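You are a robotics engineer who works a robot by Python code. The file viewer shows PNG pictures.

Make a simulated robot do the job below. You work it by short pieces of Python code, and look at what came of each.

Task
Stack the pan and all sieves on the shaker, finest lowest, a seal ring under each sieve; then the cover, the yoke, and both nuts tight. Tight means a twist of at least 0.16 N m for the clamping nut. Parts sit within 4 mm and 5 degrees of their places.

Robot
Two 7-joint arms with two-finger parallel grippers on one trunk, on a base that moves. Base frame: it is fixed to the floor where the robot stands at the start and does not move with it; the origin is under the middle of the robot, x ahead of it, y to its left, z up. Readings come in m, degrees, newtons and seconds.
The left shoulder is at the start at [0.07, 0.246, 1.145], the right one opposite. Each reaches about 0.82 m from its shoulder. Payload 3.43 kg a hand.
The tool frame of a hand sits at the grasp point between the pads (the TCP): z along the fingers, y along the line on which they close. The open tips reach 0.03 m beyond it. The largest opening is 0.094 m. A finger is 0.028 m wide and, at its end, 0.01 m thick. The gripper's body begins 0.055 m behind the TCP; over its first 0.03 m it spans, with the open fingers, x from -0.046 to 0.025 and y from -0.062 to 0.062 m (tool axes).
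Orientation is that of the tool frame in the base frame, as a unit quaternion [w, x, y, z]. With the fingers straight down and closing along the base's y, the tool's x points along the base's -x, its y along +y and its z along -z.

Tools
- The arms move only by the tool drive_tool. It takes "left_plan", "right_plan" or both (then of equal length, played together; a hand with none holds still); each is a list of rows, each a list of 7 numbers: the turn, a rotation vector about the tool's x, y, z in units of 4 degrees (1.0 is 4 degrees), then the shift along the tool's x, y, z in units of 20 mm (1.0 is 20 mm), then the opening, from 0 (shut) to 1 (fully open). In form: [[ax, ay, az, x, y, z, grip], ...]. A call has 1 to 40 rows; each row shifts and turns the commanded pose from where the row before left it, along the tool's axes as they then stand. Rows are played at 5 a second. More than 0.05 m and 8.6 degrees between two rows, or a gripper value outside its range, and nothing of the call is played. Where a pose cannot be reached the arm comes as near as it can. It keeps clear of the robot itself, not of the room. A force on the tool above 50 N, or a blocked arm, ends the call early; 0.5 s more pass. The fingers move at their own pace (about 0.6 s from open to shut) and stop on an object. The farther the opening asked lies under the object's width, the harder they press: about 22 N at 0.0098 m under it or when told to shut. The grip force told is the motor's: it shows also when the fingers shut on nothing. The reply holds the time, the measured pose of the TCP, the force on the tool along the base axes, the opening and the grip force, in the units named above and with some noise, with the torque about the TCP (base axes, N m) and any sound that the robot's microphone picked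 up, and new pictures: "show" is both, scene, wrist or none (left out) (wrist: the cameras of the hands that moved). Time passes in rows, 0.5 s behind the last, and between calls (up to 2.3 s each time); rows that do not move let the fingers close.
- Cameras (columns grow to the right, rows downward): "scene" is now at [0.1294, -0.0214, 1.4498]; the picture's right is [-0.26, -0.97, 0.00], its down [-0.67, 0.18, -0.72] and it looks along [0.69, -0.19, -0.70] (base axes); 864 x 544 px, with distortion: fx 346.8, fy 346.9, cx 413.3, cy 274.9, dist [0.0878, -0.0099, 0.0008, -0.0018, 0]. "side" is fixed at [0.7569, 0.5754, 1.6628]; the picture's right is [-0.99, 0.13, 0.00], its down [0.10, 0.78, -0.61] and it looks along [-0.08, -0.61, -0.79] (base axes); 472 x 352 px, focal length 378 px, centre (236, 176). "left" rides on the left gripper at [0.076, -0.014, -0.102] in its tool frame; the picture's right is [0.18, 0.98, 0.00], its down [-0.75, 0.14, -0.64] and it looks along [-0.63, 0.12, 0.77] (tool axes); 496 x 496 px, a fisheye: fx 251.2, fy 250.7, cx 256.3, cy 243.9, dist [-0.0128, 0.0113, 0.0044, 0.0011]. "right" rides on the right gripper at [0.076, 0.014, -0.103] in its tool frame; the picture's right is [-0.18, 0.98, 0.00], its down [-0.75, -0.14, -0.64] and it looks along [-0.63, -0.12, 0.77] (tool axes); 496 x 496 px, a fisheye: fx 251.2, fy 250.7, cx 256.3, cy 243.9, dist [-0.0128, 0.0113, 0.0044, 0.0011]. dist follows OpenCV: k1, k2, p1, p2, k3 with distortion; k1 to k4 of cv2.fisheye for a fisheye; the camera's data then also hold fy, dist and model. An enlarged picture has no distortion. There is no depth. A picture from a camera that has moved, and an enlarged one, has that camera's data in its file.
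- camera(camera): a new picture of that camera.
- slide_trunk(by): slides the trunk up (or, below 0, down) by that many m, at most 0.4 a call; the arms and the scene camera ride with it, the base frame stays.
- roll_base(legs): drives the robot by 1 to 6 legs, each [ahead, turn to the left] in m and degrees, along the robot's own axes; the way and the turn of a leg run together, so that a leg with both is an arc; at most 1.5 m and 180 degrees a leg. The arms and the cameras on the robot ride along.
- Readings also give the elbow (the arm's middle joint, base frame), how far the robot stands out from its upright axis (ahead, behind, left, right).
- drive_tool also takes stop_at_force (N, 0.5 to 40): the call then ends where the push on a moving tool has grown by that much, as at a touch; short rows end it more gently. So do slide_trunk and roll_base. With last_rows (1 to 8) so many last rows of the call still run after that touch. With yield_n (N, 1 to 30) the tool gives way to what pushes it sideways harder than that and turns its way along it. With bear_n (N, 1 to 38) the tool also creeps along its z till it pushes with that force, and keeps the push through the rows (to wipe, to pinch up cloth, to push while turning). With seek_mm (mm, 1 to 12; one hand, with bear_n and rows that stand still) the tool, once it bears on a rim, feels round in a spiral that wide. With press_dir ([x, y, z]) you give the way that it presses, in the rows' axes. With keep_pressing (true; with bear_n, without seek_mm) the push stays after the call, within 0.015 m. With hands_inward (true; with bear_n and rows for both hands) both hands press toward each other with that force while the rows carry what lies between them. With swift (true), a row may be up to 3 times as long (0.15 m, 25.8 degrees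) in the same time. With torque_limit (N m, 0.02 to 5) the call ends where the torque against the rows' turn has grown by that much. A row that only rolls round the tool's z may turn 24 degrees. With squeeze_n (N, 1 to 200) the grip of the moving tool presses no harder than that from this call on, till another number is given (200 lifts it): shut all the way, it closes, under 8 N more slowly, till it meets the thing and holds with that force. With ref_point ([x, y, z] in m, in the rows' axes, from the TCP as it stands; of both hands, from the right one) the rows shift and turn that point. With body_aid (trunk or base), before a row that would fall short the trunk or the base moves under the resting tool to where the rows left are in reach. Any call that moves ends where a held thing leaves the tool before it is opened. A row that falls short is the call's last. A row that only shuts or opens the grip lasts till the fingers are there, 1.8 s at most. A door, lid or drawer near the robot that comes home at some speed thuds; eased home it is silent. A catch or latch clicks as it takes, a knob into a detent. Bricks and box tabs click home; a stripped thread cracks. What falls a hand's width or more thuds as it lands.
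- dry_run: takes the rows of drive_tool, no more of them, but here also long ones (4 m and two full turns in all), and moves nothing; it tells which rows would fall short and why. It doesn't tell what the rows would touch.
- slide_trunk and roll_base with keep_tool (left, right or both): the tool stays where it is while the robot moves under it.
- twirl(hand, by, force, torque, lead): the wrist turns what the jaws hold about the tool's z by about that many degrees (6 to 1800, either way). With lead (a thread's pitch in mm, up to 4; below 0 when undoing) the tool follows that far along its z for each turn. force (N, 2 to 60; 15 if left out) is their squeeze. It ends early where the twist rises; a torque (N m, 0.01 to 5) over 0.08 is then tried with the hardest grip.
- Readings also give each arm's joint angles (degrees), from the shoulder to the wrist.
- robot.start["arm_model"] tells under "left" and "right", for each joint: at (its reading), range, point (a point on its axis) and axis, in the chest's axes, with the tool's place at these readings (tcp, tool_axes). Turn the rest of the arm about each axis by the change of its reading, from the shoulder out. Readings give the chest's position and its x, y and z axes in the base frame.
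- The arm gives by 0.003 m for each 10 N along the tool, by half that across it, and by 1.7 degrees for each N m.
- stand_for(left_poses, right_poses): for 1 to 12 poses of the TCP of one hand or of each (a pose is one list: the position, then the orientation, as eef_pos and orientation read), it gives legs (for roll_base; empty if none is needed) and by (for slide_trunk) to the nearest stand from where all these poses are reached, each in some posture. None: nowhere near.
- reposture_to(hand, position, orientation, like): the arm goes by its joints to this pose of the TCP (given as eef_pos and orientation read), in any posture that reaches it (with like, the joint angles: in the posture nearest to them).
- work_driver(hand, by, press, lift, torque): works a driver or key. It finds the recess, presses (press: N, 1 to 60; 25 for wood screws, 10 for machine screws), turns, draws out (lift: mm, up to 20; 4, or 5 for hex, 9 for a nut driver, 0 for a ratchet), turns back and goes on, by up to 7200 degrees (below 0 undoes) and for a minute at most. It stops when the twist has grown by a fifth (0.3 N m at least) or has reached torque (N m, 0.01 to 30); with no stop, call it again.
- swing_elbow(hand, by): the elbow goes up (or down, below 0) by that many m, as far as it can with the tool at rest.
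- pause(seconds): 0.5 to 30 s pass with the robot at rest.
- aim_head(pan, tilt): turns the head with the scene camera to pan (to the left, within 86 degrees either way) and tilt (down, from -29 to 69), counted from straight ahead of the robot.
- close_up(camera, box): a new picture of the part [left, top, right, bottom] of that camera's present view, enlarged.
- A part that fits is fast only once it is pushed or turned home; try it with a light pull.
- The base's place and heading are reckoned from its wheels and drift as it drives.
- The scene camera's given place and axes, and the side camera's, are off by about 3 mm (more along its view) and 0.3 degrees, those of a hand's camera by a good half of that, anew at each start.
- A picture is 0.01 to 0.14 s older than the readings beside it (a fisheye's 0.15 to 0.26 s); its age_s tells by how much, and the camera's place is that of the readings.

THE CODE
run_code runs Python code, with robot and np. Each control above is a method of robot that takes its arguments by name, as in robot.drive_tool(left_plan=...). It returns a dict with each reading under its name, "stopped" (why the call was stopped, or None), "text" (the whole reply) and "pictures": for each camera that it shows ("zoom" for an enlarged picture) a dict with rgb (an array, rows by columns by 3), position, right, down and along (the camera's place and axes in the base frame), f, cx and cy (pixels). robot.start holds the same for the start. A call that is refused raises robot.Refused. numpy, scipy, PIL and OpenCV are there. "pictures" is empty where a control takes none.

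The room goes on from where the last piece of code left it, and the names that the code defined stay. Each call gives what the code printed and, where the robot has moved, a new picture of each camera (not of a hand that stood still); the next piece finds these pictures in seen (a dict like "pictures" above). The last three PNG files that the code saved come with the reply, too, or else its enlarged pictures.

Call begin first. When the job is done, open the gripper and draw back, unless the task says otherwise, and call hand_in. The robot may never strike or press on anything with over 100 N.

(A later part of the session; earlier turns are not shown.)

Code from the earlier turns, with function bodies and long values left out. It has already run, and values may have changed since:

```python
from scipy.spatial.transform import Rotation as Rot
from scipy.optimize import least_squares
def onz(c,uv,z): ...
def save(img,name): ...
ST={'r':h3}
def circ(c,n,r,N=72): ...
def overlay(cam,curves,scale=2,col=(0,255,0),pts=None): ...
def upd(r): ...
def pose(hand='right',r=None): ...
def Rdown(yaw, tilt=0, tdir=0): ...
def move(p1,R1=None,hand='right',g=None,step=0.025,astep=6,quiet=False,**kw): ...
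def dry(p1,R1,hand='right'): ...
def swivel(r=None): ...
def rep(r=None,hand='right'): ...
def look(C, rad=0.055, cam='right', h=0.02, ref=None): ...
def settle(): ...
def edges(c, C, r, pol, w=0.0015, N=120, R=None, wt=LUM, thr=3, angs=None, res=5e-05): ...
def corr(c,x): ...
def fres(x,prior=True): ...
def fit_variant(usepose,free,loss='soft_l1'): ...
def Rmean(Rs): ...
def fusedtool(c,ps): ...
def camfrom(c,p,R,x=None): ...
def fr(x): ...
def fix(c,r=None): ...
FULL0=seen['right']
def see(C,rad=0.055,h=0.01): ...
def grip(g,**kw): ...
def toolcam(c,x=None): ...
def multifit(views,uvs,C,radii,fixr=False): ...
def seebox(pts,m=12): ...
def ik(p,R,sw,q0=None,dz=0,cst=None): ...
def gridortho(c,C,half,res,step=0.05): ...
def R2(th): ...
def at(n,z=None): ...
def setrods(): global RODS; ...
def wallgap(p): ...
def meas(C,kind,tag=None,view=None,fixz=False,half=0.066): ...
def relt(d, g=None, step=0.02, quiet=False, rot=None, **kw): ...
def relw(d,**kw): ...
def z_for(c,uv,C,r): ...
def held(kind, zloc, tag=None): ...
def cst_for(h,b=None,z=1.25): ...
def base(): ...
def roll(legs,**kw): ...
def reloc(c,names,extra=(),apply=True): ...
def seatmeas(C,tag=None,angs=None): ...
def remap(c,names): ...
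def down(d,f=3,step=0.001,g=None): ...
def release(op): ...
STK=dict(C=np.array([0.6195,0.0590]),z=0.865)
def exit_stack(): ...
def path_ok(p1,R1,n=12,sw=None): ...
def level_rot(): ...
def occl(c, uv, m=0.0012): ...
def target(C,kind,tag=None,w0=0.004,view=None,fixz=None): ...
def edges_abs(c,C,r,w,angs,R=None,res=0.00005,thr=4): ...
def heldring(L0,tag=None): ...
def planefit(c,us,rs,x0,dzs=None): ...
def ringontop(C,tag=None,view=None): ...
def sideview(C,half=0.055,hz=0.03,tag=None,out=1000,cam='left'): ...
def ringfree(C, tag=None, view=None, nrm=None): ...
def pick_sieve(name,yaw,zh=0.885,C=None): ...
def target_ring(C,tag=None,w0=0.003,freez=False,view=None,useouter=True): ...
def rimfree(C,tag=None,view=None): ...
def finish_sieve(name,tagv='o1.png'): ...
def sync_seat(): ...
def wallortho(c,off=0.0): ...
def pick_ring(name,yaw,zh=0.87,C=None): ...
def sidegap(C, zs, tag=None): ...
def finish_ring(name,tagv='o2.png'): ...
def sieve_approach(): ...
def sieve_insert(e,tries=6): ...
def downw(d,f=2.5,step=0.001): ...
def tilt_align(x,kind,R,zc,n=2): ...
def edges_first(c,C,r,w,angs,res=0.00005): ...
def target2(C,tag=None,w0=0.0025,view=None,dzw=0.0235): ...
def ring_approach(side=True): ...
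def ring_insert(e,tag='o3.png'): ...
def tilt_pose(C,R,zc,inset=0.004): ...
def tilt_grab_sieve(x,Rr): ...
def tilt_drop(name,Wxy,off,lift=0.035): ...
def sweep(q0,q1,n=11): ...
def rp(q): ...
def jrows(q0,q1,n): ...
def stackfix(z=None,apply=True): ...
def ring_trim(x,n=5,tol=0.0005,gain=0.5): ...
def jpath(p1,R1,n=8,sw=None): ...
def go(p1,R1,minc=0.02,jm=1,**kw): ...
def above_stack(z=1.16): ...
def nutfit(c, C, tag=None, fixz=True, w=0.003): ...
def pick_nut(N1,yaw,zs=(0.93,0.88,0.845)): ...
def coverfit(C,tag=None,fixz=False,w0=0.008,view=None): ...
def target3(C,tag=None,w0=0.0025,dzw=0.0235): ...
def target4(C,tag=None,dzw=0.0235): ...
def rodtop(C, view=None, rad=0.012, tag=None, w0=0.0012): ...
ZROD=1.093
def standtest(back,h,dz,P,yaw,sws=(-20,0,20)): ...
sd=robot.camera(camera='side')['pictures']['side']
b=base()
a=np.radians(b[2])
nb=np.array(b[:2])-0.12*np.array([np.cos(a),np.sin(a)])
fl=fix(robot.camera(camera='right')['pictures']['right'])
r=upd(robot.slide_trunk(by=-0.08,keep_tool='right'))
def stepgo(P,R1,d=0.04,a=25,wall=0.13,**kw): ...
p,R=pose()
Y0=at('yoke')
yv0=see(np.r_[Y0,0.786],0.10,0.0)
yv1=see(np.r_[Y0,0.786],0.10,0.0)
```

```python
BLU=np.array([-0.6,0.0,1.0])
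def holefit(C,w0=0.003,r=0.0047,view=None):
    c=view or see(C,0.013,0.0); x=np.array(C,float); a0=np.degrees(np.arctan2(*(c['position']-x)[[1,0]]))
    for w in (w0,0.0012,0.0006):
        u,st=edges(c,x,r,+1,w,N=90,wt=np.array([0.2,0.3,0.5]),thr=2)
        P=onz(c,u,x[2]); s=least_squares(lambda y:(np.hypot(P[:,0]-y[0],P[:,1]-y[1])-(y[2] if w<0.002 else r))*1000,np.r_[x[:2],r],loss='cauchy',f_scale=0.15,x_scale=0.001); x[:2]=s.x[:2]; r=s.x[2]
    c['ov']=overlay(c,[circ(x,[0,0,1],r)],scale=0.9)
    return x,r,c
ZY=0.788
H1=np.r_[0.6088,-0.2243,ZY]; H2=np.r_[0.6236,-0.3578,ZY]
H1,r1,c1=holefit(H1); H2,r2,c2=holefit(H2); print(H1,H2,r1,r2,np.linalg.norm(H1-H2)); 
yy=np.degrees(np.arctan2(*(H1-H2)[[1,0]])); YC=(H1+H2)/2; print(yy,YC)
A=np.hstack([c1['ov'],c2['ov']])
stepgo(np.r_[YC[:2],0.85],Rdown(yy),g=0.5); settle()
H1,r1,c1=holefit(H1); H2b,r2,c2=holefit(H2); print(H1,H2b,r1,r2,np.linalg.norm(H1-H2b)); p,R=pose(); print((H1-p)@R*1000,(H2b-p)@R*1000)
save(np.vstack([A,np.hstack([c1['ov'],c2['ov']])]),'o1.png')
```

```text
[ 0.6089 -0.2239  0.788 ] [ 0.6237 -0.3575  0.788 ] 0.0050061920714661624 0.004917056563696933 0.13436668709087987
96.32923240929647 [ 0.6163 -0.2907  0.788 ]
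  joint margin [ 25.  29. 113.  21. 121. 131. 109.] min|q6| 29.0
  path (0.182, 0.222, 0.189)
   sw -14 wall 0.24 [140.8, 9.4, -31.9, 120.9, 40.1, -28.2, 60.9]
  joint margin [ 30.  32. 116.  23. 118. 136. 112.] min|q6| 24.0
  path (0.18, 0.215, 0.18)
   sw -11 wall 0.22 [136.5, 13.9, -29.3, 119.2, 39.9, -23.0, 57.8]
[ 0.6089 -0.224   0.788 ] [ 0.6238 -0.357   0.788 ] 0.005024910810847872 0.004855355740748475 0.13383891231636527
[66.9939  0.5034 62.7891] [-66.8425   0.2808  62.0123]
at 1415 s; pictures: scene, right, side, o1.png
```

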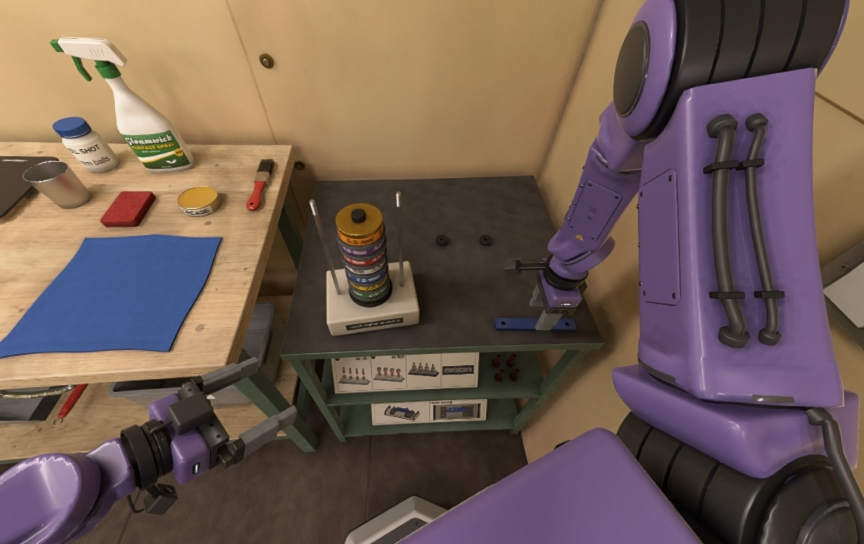

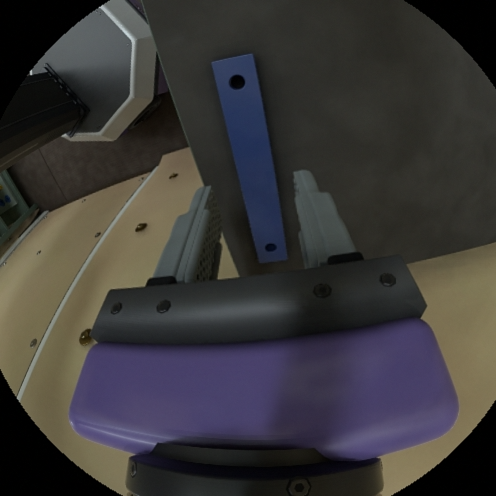

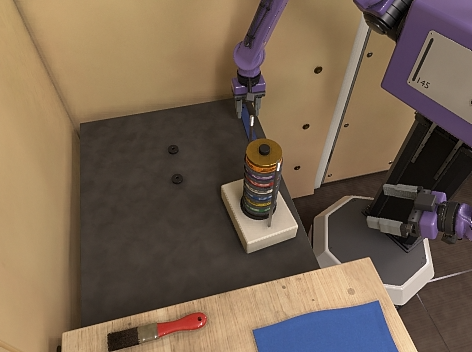

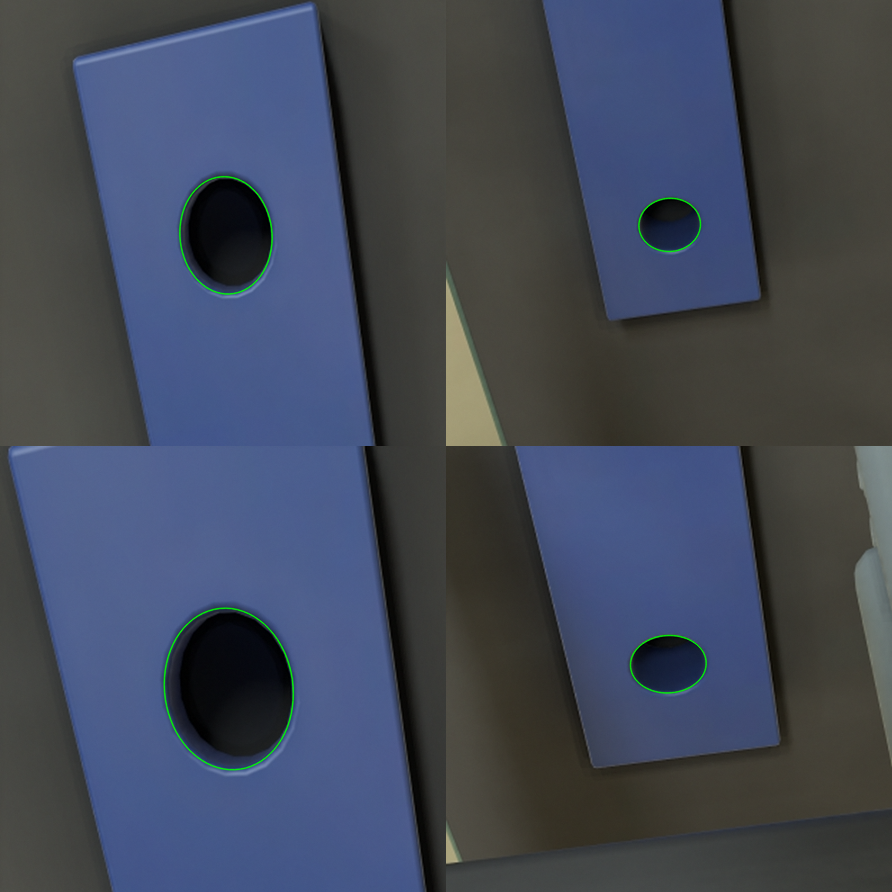

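```python
r=relt([0,0.0003,0.026],step=0.008,stop_at_force=4); assert not r['stopped']; settle()
H1,r1,c1=holefit(H1); p,R=pose(); l=(H1-p)@R; print(l*1000)
if np.hypot(l[0]-0.067,l[1])>0.001: relt([(l[0]-0.067)*0.7,l[1]*0.7,0],quiet=True); settle()
down(0.02,f=2.5); relt([0,0,-0.001],quiet=True)
grip(0.0,squeeze_n=20); settle(); rep(); assert 0.021<ST['r']['right_opening']<0.029
relt([0,0,-0.025],step=0.006); settle()
def toolview(loc,rad):
    Rv=Rdown(180); ref=camfrom(FULL0,np.zeros(3),Rv); return camfrom(look(Rv@np.array(loc),rad,h=0,ref=ref),np.zeros(3),Rv),Rv
c,Rv=toolview([0.0,0,0.023],0.085); 
save(gridortho(c,Rv@np.array([0,0,0.023]),0.095,0.0002,0.02)[:,300:650],'o1.png'); save(c,'o2.png')
```

```text
t=1416.5 p=[ 0.617  -0.2897  0.8276] yaw=96.5 z=[-0.003  0.005 -1.   ] F=[0.1, 0.2, -0.2] M=[-0.01, -0.01, -0.03] op=0.0466 gf=0.1 stop=None
    q [132.8, 16.9, -27.3, 117.1, 39.6, -19.8, 56.0] sw -10 wall 0.21 clr 0.236 fore 0.181 cam cz 1.1643
    TEXT: ['stops so far: 1']
[66.786   0.2754 39.888 ]
t=1421.6 p=[ 0.6175 -0.2902  0.8098] yaw=96.5 z=[-0.     0.006 -1.   ] F=[0.0, -0.7, -0.1] M=[0.03, -0.02, 0.02] op=0.0466 gf=0.0 stop=stopped in row 20 (right hand): the force on the tool changed by as much as was asked; the commanded pose now lies on the row's line, as far along as the tool got
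    q [130.0, 18.9, -25.7, 115.5, 39.4, -17.5, 54.8] sw -9 wall 0.20 clr 0.236 fore 0.182 cam cz 1.1642
    TEXT: ['stops so far: 1', "stopped in row 20 (right hand): the force on the tool changed by as much as was asked; the commanded pose now lies on the row's line, as far along as the tool got"]
t=1423.3 p=[ 0.616  -0.2905  0.8105] yaw=96.5 z=[-0.003  0.005 -1.   ] F=[-0.7, -1.3, 0.1] M=[-0.01, 0.02, 0.02] op=0.0255 gf=22.3 stop=None
    q [130.1, 18.8, -25.8, 115.6, 39.4, -17.7, 54.8] sw -9 wall 0.20 clr 0.236 fore 0.182 cam cz 1.1643
    TEXT: ['stops so far: 1']
t=1425.1 p=[ 0.6144 -0.2914  0.8364] yaw=96.5 z=[-0.003  0.005 -1.   ] F=[0.3, 0.4, -0.9] M=[0.05, -0.03, 0.01] op=0.0255 gf=22.3 stop=None
    q [134.3, 16.0, -28.1, 118.2, 39.6, -20.6, 56.4] sw -11 wall 0.21 clr 0.237 fore 0.183 cam cz 1.1643
    TEXT: ['stops so far: 1']
at 1426 s; pictures: scene, right, side, o1.png, o2.png
```

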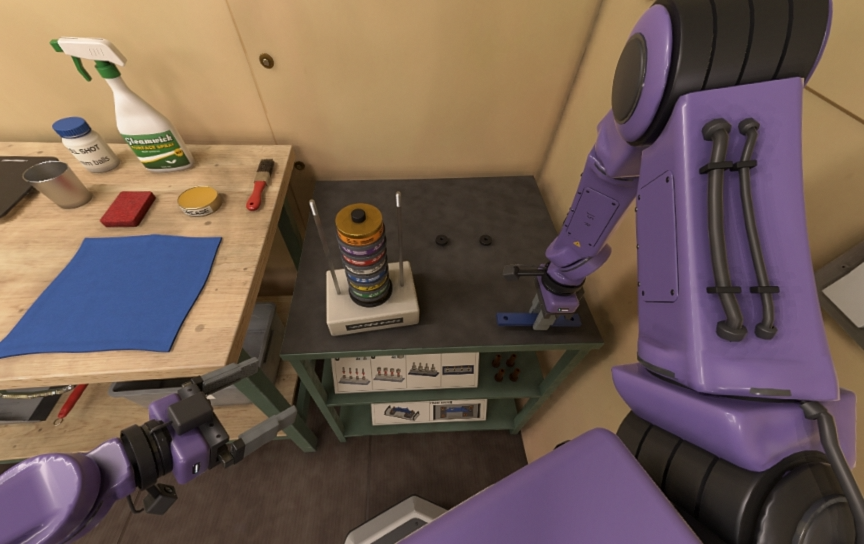

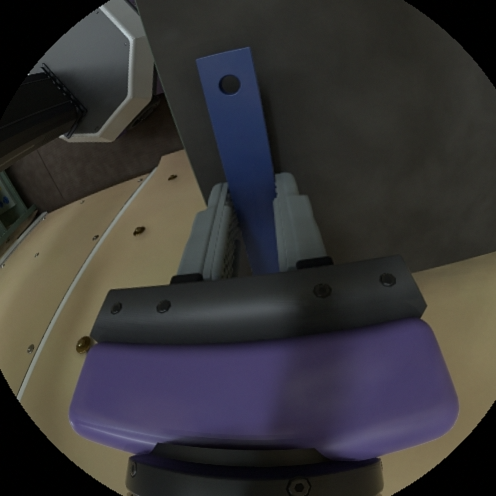

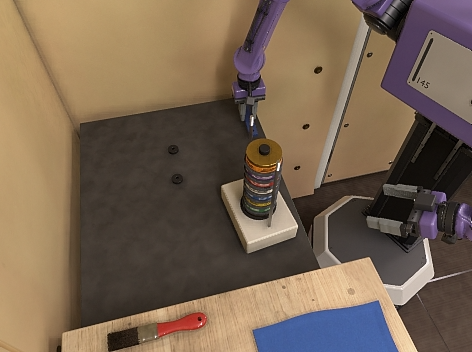

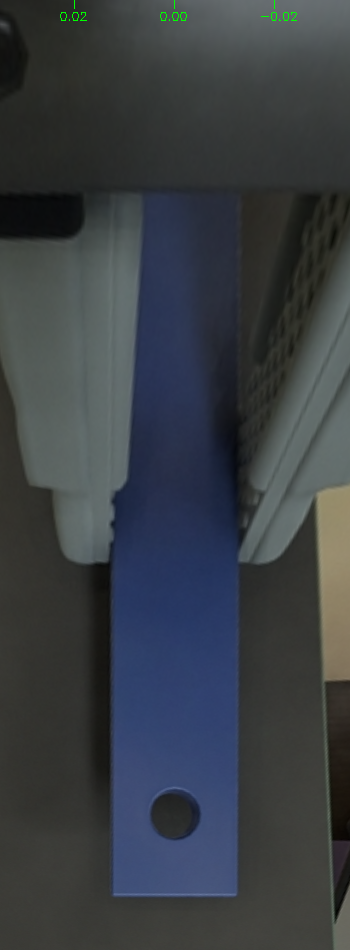

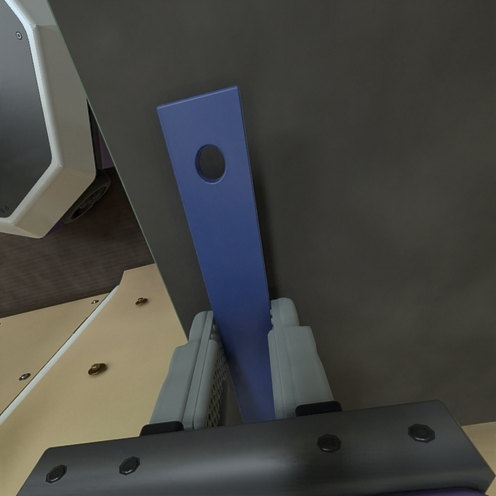

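```python
p,R=pose(); stepgo(np.r_[p[:2]+[0.03,0.03],0.92],R,d=0.05)
r=upd(robot.slide_trunk(by=0.08)); rep(r)
stepgo(np.r_[0.72,-0.18,1.06],Rdown(190),d=0.06,a=35)
stepgo(np.r_[0.72,-0.12,1.16],Rdown(190),d=0.06)
print(jpath(np.r_[0.72,-0.12,1.16],Rdown(285)))
pl_,Rl=pose('left'); print(pl_,dry(pl_+[0,0,0.085],Rl,'left'))
```

```text
joint margin [ 30.  34. 118.  26. 125. 136. 104.] min|q6| 21.0
  path (0.168, 0.213, 0.163)
   sw -14 wall 0.24 [138.4, 8.7, -29.9, 117.7, 40.8, -29.8, 63.8]
  joint margin [ 27.  28. 117.  26. 123. 127.  99.] min|q6| 30.0
  path (0.154, 0.204, 0.192)
   sw -17 wall 0.26 [142.5, 3.2, -31.3, 116.6, 41.2, -38.3, 70.4]
t=1429.3 p=[ 0.6453 -0.2596  0.9983] yaw=96.5 z=[-0.005  0.007 -1.   ] F=[0.0, 1.0, -1.2] M=[-0.02, 0.03, 0.0] op=0.0255 gf=22.3 stop=None
    q [142.4, 3.1, -31.4, 116.7, 41.7, -38.4, 70.1] sw -17 wall 0.27 clr 0.238 fore 0.153 cam cz 1.2436
    TEXT: ['stops so far: 1']
  joint margin [ 28.  24. 116.  28. 122. 119. 105.] min|q6| 39.0
  path (0.13, 0.215, 0.216)
   sw -12 wall 0.26 [144.3, 4.5, -27.2, 110.8, 31.7, -43.2, 53.7]
  joint margin [ 26.  26. 120.  34. 132. 115. 122.] min|q6| 43.0
  path (0.131, 0.209, 0.208)
   sw -7 wall 0.24 [145.3, 7.7, -21.9, 104.0, 22.0, -48.4, 35.8]
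  joint margin [ 25.  30. 125.  41. 140. 109. 140.] min|q6| 48.0
  path (0.131, 0.207, 0.197)
   sw 1 wall 0.22 [145.4, 12.5, -15.7, 97.3, 13.1, -53.6, 16.5]
  joint margin [ 21.  32. 131.  47. 148. 101. 149.] min|q6| 54.0
  path (0.104, 0.211, 0.179)
   sw -0 wall 0.24 [149.0, 8.9, -13.5, 93.7, 16.8, -63.0, 22.6]
  joint margin [ 19.  29. 133.  51. 144.  91. 143.] min|q6| 63.0
  path (0.085, 0.229, 0.195)
   sw 0 wall 0.25 [151.0, 5.8, -11.2, 88.6, 20.8, -73.1, 29.1]
[[151.   6. -11.  88.  20. -73.  29.]
 [151.   6. -11.  88.  20. -73.  16.]
 [151.   6. -11.  88.  20. -73.   2.]
 [151.   6. -11.  88.  20. -73. -11.]
 [151.   6. -11.  89.  20. -73. -25.]
 [151.   6. -11.  89.  20. -73. -39.]
 [151.   6. -11.  89.  20. -73. -52.]
 [151.   6. -11.  89.  20. -73. -66.]]
[0.3511 0.1712 1.0287] every row is in reach
at 1439 s; pictures: scene, right, left, side
```

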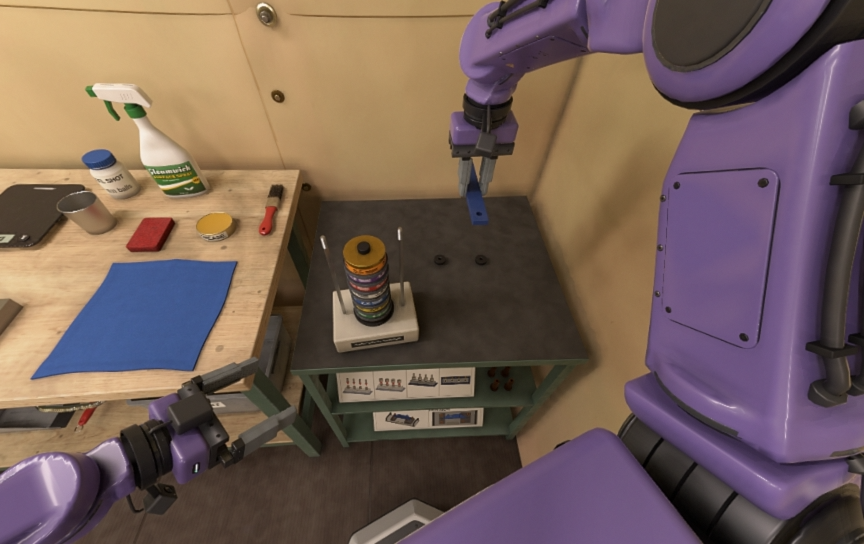

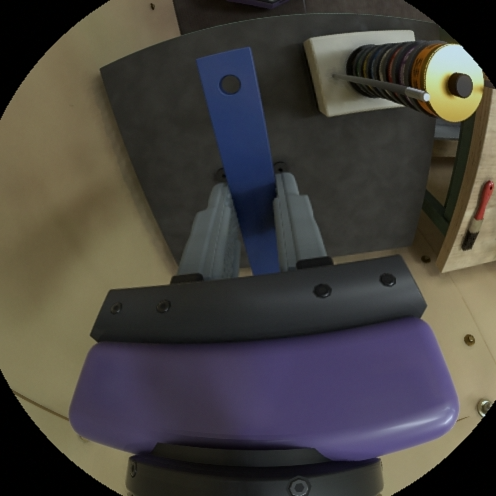

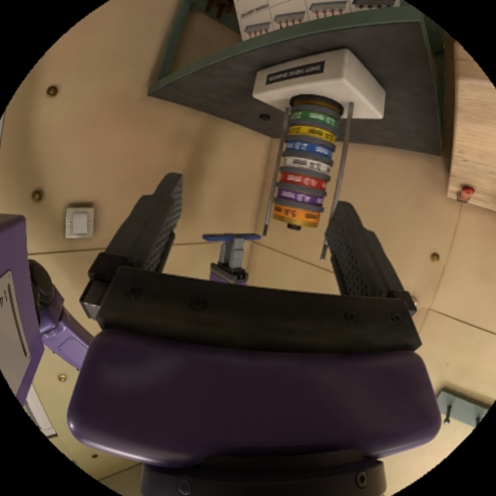

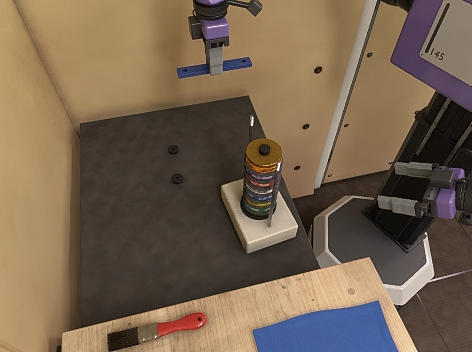

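```python
Rl2=Rot.from_euler('z',10,degrees=True).as_matrix()@Rl; print(dry(pl_+[0.02,0.01,0.088],Rl2,'left'))
r=move(pl_+[0.02,0.01,0.088],Rl2,hand='left',quiet=True); print(r['stopped'],r['left_joint angles'],r['left_elbow'],pose('left')[0])
go(np.r_[0.71,-0.08,1.16],Rdown(285.6))
mid=(at('rodL')+at('rodR'))/2; perp=np.array([np.cos(np.radians(15.6)),np.sin(np.radians(15.6))])
go(np.r_[mid+0.04*perp,1.155],Rdown(285.6)); settle()
xL,cL,s1=rodtop(at('rodL',ZROD),rad=0.016); xR,cR,s2=rodtop(at('rodR',ZROD),rad=0.016); print(xL,xR,s1,s2,np.linalg.norm(xL-xR))
save(np.hstack([cL['ov'],cR['ov']]),'o1.png')
sideview(np.r_[mid,1.09],half=0.11,hz=0.06,tag='o2.png');
```

```text
left hand would fall short: row 3 (row 3: joint 4 at its end (1 is at the shoulder); short by 0.029 m and 3.0 degrees; the last pose is in reach with the trunk moved by -0.15 m; with body_aid the robot looks for a place from which the rows are in reach)
None [143.2, 64.7, 20.2, 143.7, -20.8, 3.8, -71.7] [-0.0349, 0.4173, 1.3341] [0.3673 0.1825 1.0918]
  joint margin [ 19.  27. 137.  56. 144.  91. 111.] min|q6| 73.0
  path (0.068, 0.236, 0.207)
t=1444.3 p=[ 0.7079 -0.0799  1.1592] yaw=285.5 z=[ 0.001 -0.008 -1.   ] F=[0.0, -0.1, -1.6] M=[0.03, 0.02, -0.01] op=0.0255 gf=22.0 stop=None
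    q [149.9, 21.8, 10.1, 88.1, -4.8, -77.9, -42.3] sw 24 wall 0.19 clr 0.24 fore 0.087 fing cz 1.2436
    TEXT: ['stops so far: 1']
  joint margin [ 22.  30. 120.  57. 160.  80. 132.] min|q6| 78.0
  path (0.027, 0.207, 0.154)
t=1446.6 p=[0.665  0.08   1.1549] yaw=285.8 z=[ 0.001  0.002 -1.   ] F=[0.9, -1.1, -0.7] M=[-0.02, -0.01, -0.04] op=0.0255 gf=21.9 stop=None
    q [137.4, 4.0, 21.3, 71.9, 5.2, -81.7, -30.8] sw 18 wall 0.29 clr 0.212 fore 0.056 fing cz 1.2436
    TEXT: ['stops so far: 1']
[0.6063 0.1347 1.093 ] [0.6478 0.0054 1.093 ] 3.046792 11.911569 0.13576733922100814
at 1447 s; pictures: scene, right, left, side, o1.png, o2.png
```

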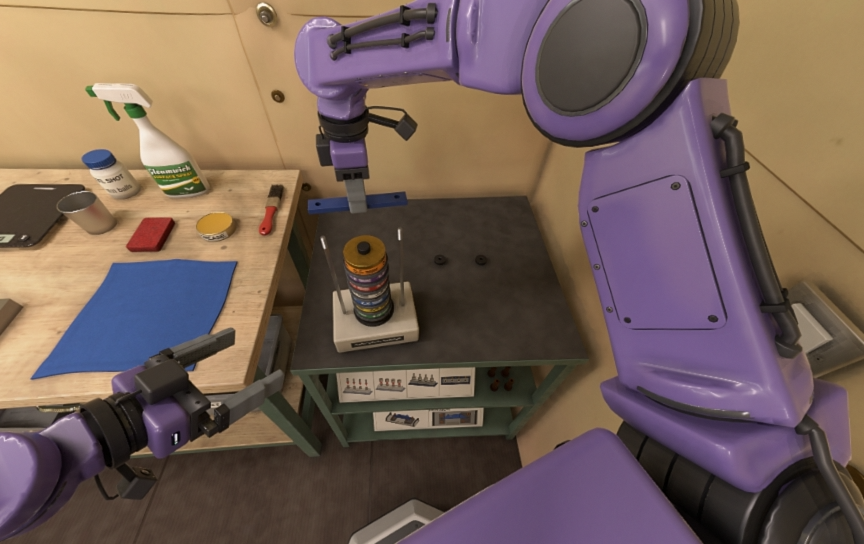

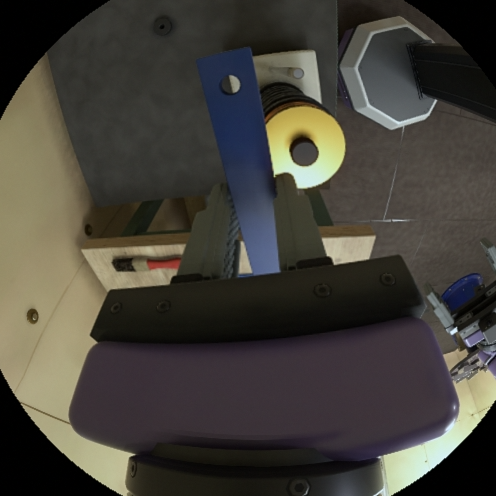

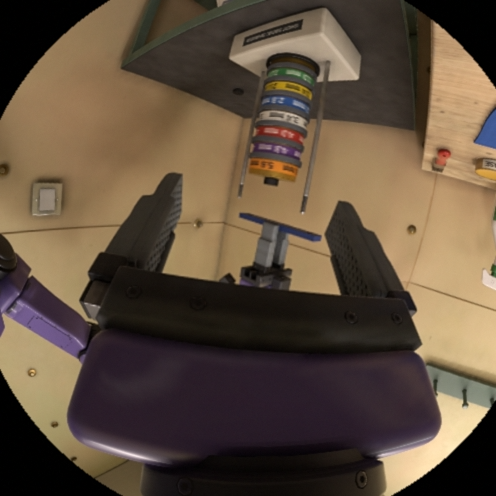

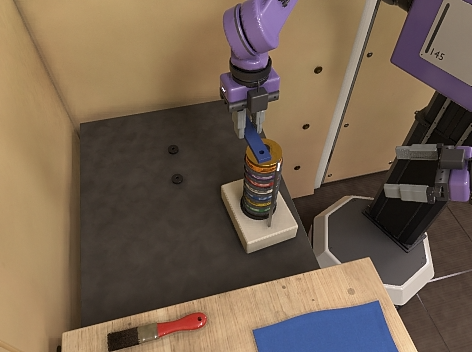

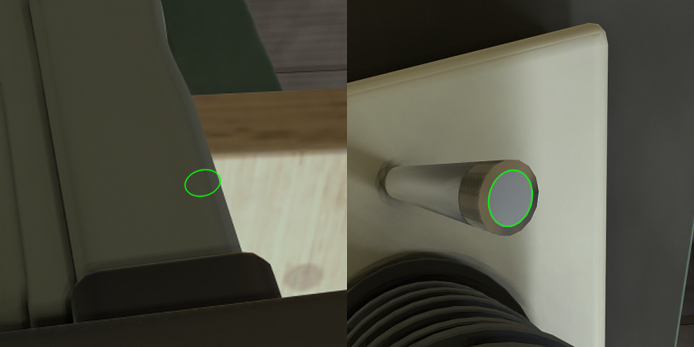

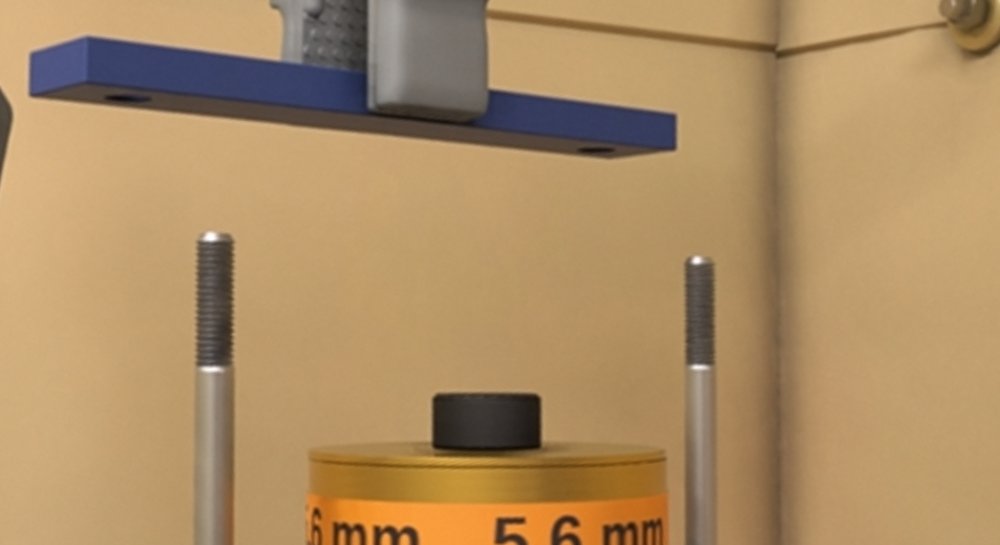

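```python
def heldhole(z=0.023):
    c,Rv=toolview([0.0678,0,z],0.013); x,r,c=holefit(Rv@np.array([0.0678,0,z]),view=c,w0=0.0015,r=0.005); return Rv.T@x,r,c
HH,rh,ch=heldhole(); print(HH*1000,rh)
p,R=pose(); P=np.r_[xR[:2],ZROD+0.031+0.018]-np.r_[(R@HH)[:2],0]
r=move(np.r_[P[:2],1.155],Rdown(285.6),stop_at_force=4,quiet=True); assert not r['stopped']
r=move(P,Rdown(285.6),stop_at_force=3); assert not r['stopped']; settle()
def yokeviews(tag1='o1.png',tag2='o2.png'):
    p,R=pose(); c=see(p+R@HH,0.011,0.0); save(overlay(c,[circ(c['tool'][0]+c['tool'][1]@HH,[0,0,1],0.005),circ(np.r_[(c['tool'][0]+c['tool'][1]@HH)[:2],ZROD],[0,0,1],0.0028)],scale=1.3),tag1)
    a=sideview(at('rodL',ZROD+0.004),half=0.022,hz=0.022,out=500); b=sideview(at('rodR',ZROD+0.004),half=0.022,hz=0.022,out=500)
    save(np.hstack([a['rgb'],b['rgb']]),tag2); return c,a,b
c,a,b=yokeviews()
```

```text
[67.6786  0.2109 23.    ] 0.005048028521641115
t=1450.2 p=[0.6293 0.0715 1.1413] yaw=285.3 z=[ 0.003 -0.002 -1.   ] F=[0.3, -0.6, -1.3] M=[-0.02, -0.01, 0.04] op=0.0255 gf=22.3 stop=None
    q [142.6, 3.9, 21.3, 83.2, 3.2, -74.8, -29.7] sw 16 wall 0.28 clr 0.206 fore 0.049 fing cz 1.2436
    TEXT: ['stops so far: 1']
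at 1451 s; pictures: scene, right, side, o1.png, o2.png
```

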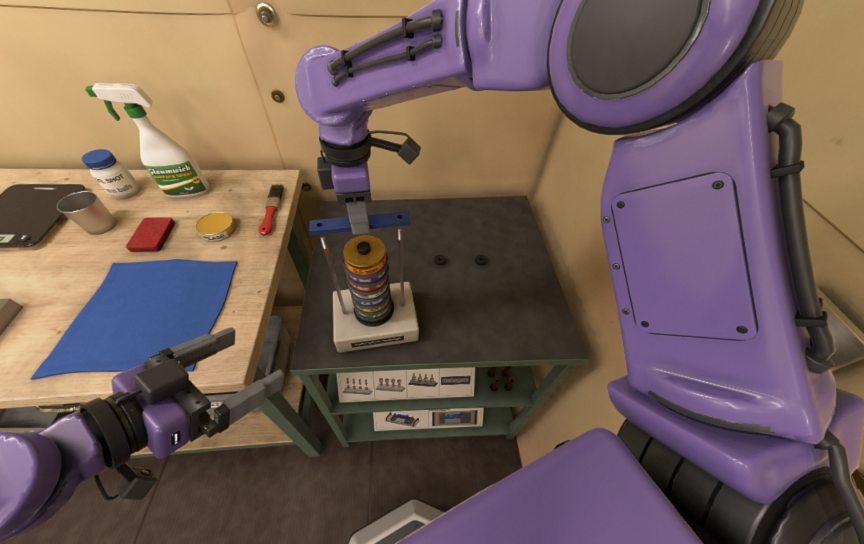

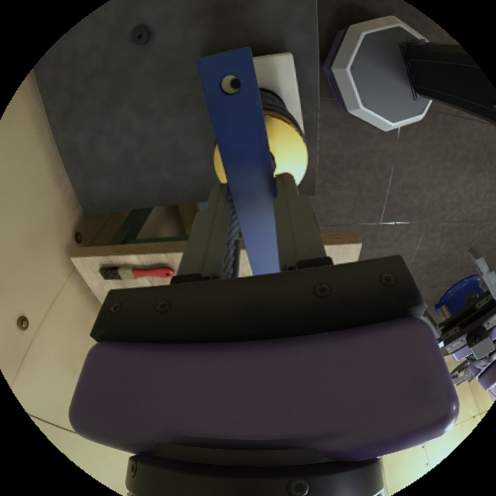

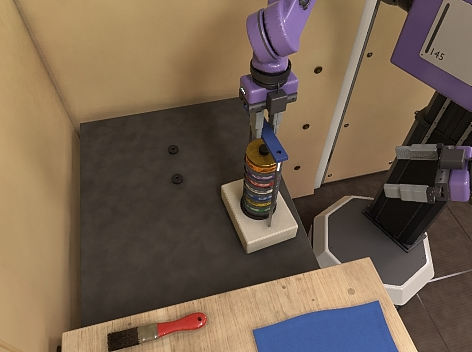

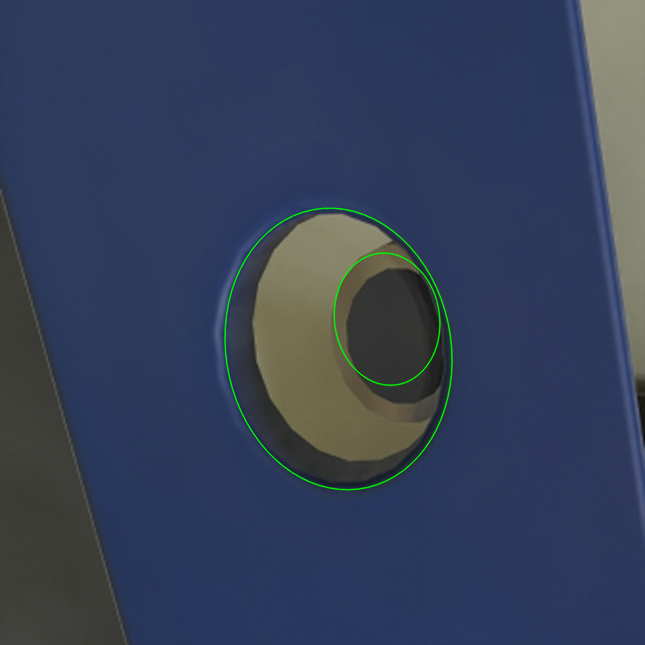

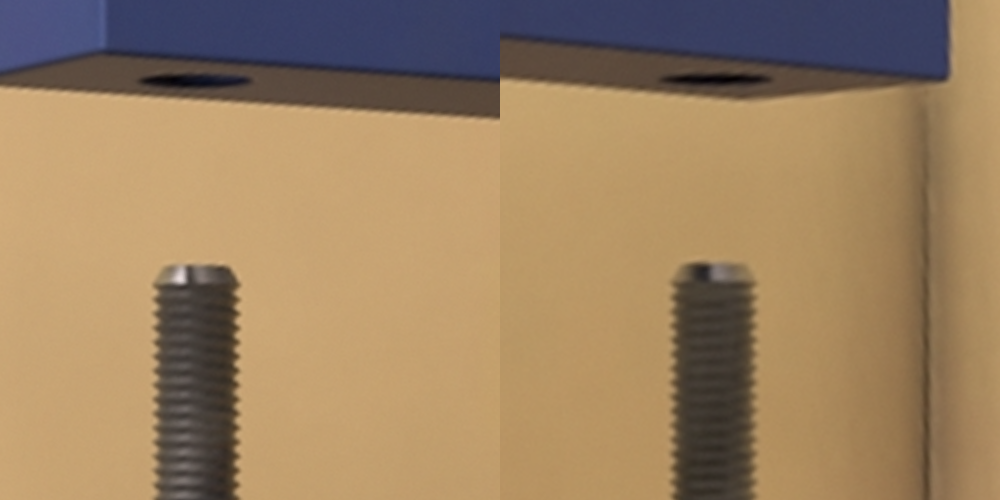

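```python
r=relt([-0.0004,0.0005,0.0125],step=0.003,stop_at_force=3); settle()
c,a,b=yokeviews()
```

```text
t=1452.6 p=[0.6314 0.0704 1.1279] yaw=285.4 z=[ 0.001 -0.006 -1.   ] F=[-0.1, 0.4, -1.4] M=[0.0, -0.01, 0.01] op=0.0255 gf=22.8 stop=None
    q [141.5, 3.7, 20.9, 83.7, 2.2, -72.8, -30.3] sw 15 wall 0.29 clr 0.195 fore 0.049 fing cz 1.2436
    TEXT: ['stops so far: 1']
at 1453 s; pictures: scene, right, side, o1.png, o2.png
```

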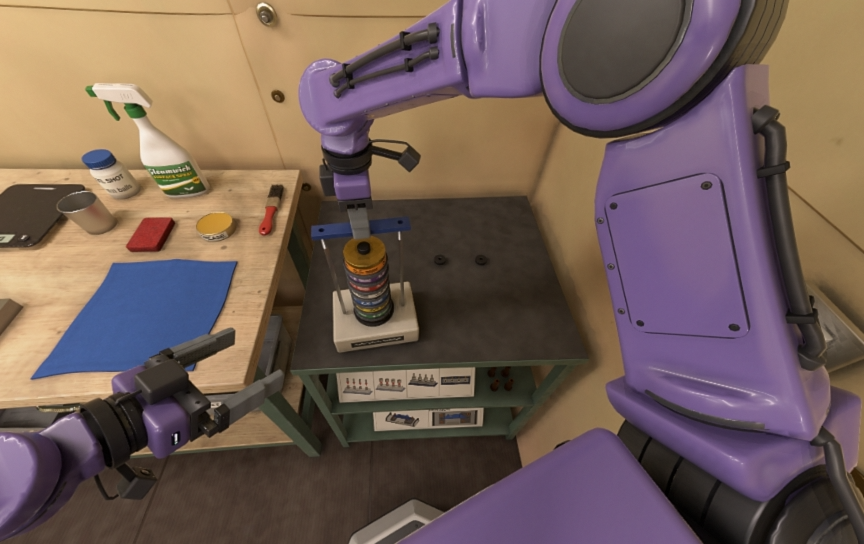

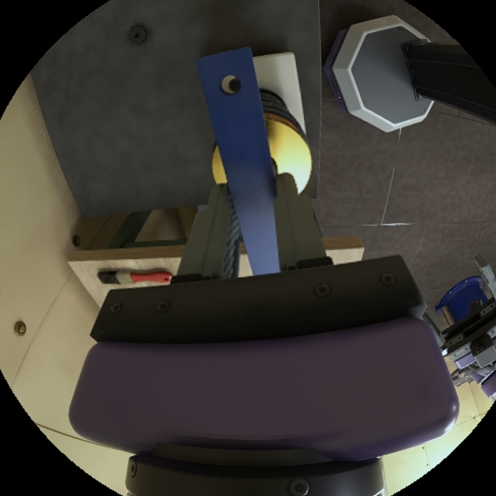

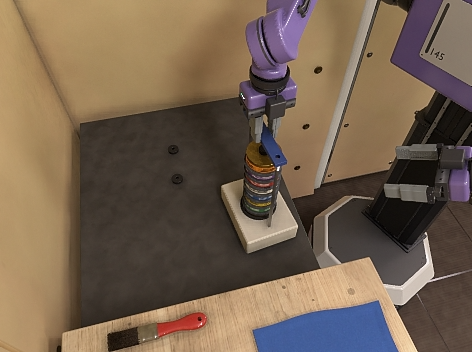

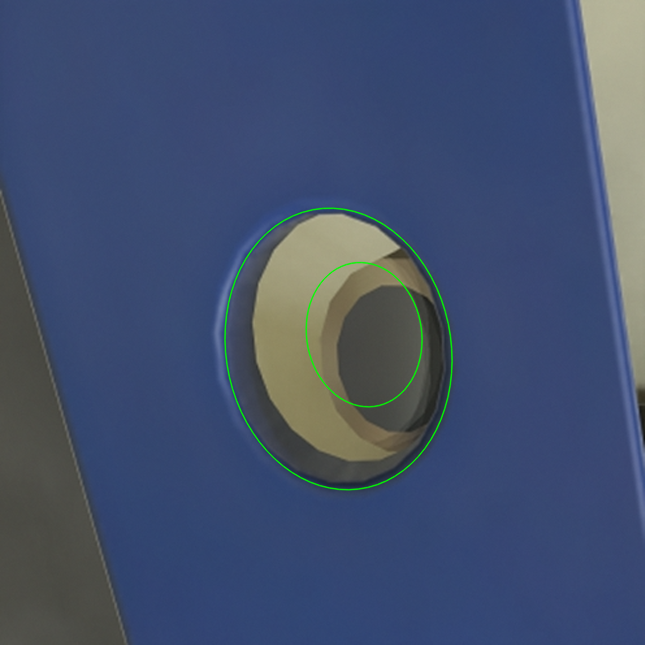

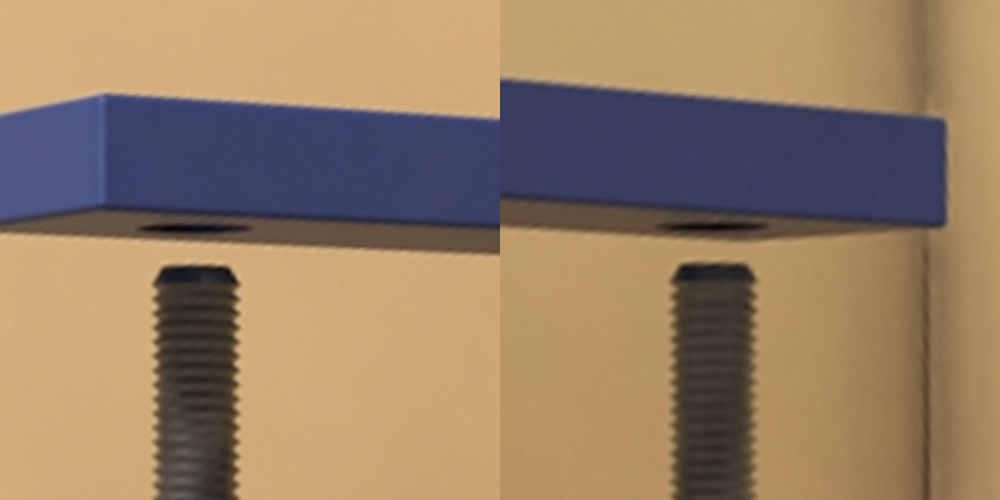

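```python
def yerr(c):
    p,R=c['tool']; h=p+R@HH; x,_,s=rodtop(np.r_[h[:2],ZROD],view=c); e=R.T@np.r_[(x-h)[:2],0]; print('  yoke err',(e*1000).round(2),round(s,1)); return e
for k in range(4):
    p,R=pose(); c=see(p+R@HH,0.011,0.0); e=yerr(c); assert np.hypot(*e[:2])<0.003
    if np.hypot(*e[:2])<0.0005 or k==3: break
    relt([e[0]*0.6,e[1]*0.6,0],quiet=True); settle()
c,a,b=yokeviews()
```

```text
yoke err [-1.17  1.31 -0.  ] 11.3
  yoke err [0.11 0.83 0.  ] 11.5
  yoke err [ 0.35 -0.03  0.  ] 11.3
at 1456 s; pictures: scene, side, o1.png, o2.png
```

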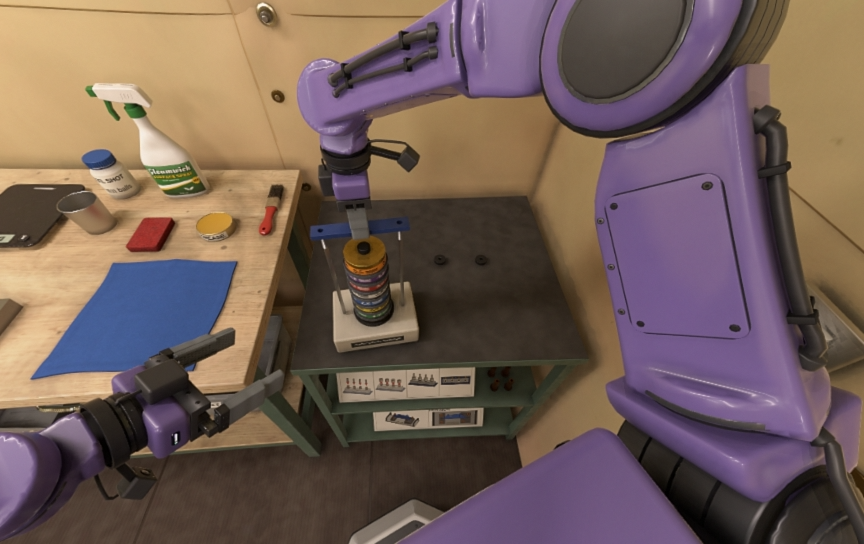

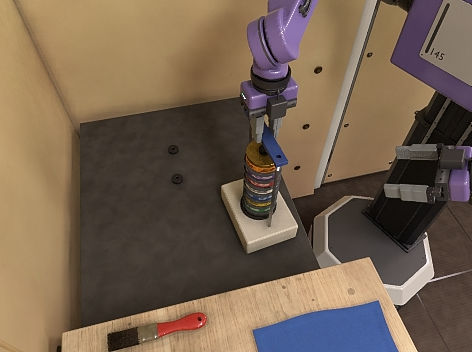

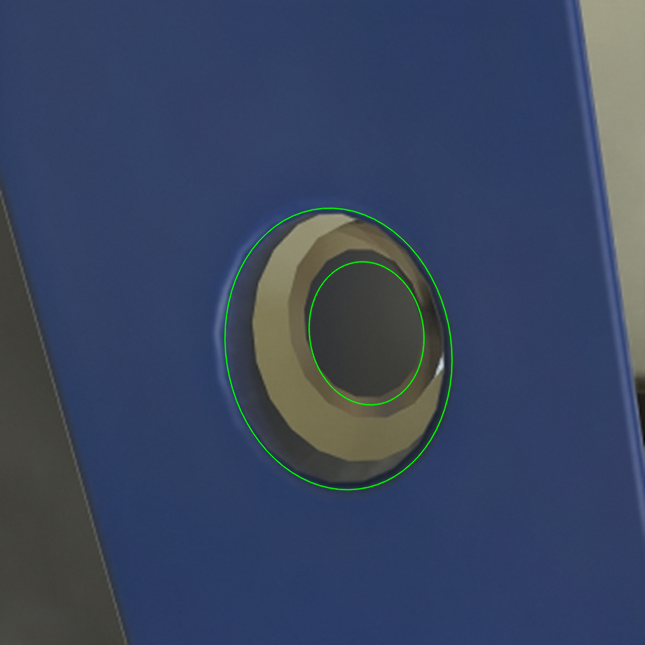

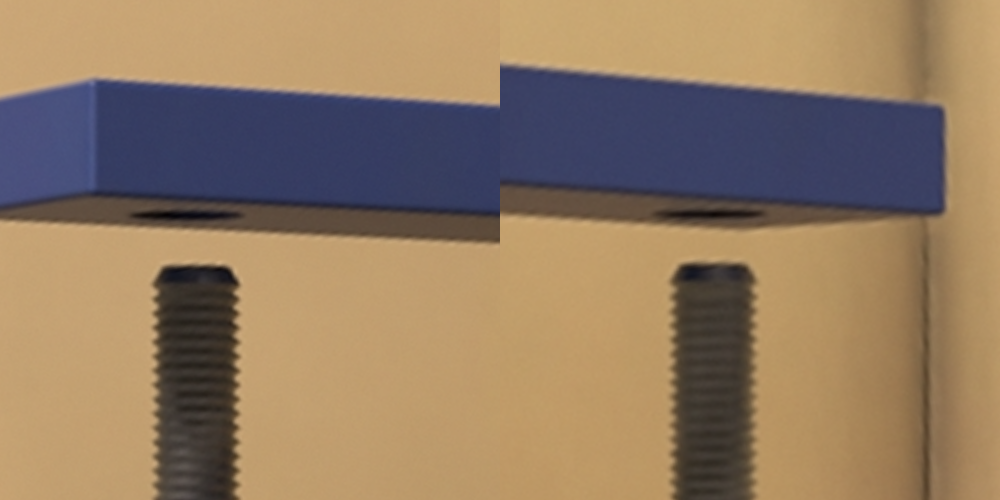

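```python
p0=pose()[0]
r=down(0.016,f=3,step=0.0008); settle(); print(p0-pose()[0])
if not r['stopped']:
    r=down(0.026,f=3,step=0.0008); settle(); print(p0-pose()[0])
rep()
sideview(np.r_[mid,1.07],half=0.10,hz=0.045,tag='o2.png');
```

```text
t=1460.0 p=[0.6291 0.0704 1.1126] yaw=285.4 z=[-0.001 -0.004 -1.   ] F=[-1.0, 0.1, -1.1] M=[0.02, -0.01, 0.07] op=0.0255 gf=22.2 stop=None
    q [140.3, 3.4, 20.6, 84.7, 1.1, -70.1, -31.0] sw 16 wall 0.29 clr 0.181 fore 0.048 fing cz 1.2436
    TEXT: ['stops so far: 1']
[0.     0.0015 0.0169]
t=1467.1 p=[0.6291 0.0724 1.0922] yaw=285.4 z=[ 0.001 -0.006 -1.   ] F=[-0.1, -0.1, 0.6] M=[0.0, -0.02, 0.04] op=0.0255 gf=22.2 stop=stopped in row 30 (right hand): the force on the tool changed by as much as was asked; the commanded pose now lies on the row's line, as far along as the tool got
    q [138.4, 2.9, 20.1, 85.2, -0.3, -67.0, -31.7] sw 15 wall 0.29 clr 0.164 fore 0.046 fing cz 1.2436
    TEXT: ['stops so far: 1', "stopped in row 30 (right hand): the force on the tool changed by as much as was asked; the commanded pose now lies on the row's line, as far along as the tool got"]
[ 0.0001 -0.0006  0.0373]
t=1467.7 p=[0.629  0.0724 1.0922] yaw=285.4 z=[ 0.001 -0.006 -1.   ] F=[-0.9, 0.4, 0.1] M=[-0.01, 0.01, 0.02] op=0.0255 gf=22.1 stop=None
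    q [138.4, 2.9, 20.1, 85.2, -0.3, -67.0, -31.7] sw 15 wall 0.29 clr 0.165 fore 0.046 fing cz 1.2451
    TEXT: ['stops so far: 1']
at 1468 s; pictures: scene, right, side, o2.png
```

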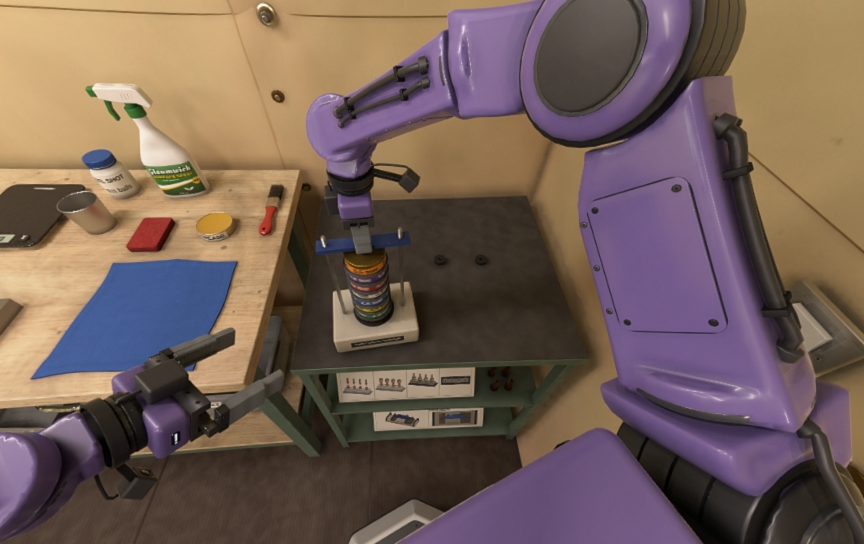

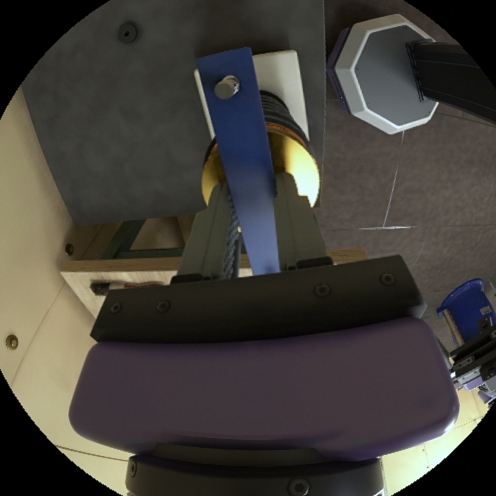

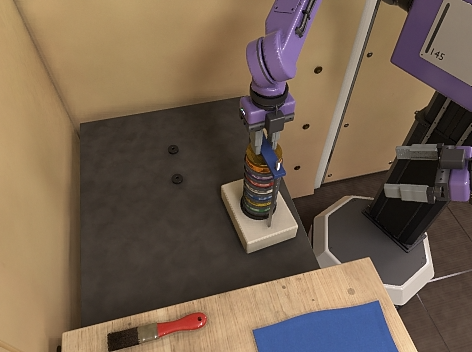

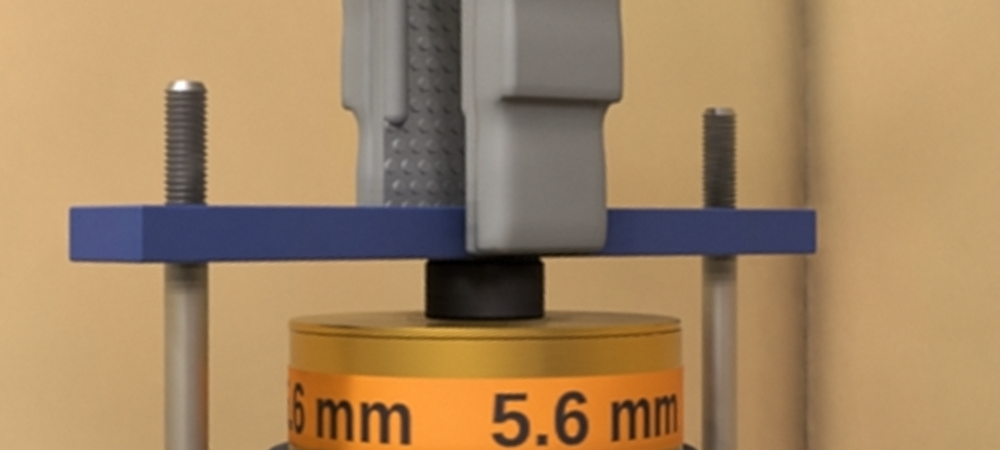

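```python
release(0.046); relt([0,0,-0.03],step=0.008,quiet=True); grip(1.0); relt([0,0,-0.033],step=0.01,quiet=True); settle()
c=see(np.r_[mid,1.07],0.09,0.0)
xL,cL,s1=rodtop(at('rodL',ZROD),rad=0.016); xR,cR,s2=rodtop(at('rodR',ZROD),rad=0.016); print(xL,xR,s1,s2,np.linalg.norm(xL-xR),(xL+xR)/2)
xc,loc,ln,cc=coverfit(np.r_[STK['C'],1.049],'o1.png',w0=0.004)
p,R=pose(); print(((xL+xR)/2-p)@R*1000,(xL-p)@R*1000,(xR-p)@R*1000)
save(gridortho(c,np.r_[mid,1.071],0.09,0.0002,0.02),'o3.png')
sideview(np.r_[mid,1.07],half=0.10,hz=0.045,tag='o2.png');
```

```text
t=1468.8 p=[0.6291 0.0726 1.092 ] yaw=285.4 z=[ 0.001 -0.006 -1.   ] F=[-1.0, 0.1, -0.3] M=[-0.01, -0.04, 0.02] op=0.0462 gf=0.2 stop=None
    q [138.4, 2.9, 20.1, 85.2, -0.3, -67.0, -31.7] sw 15 wall 0.29 clr 0.165 fore 0.046 fing cz 1.2451
    TEXT: ['stops so far: 1']
[0.6118 0.1348 1.093 ] [0.6479 0.0065 1.093 ] 11.956757 9.323219 0.13331403937258887 [0.6299 0.0707 1.093 ]
  cover [0.6274 0.07   1.0517] e=0.118 n=181 tool=[  0.43   2.94 104.56]; free [  0.49   2.76 104.45] lean [1.37 0.14] e=0.053
[ 0.1509  0.1302 62.802 ] [-66.5037   0.5579  62.4285] [66.8055 -0.2976 63.1754]
at 1473 s; pictures: scene, right, side, o1.png, o3.png, o2.png
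```

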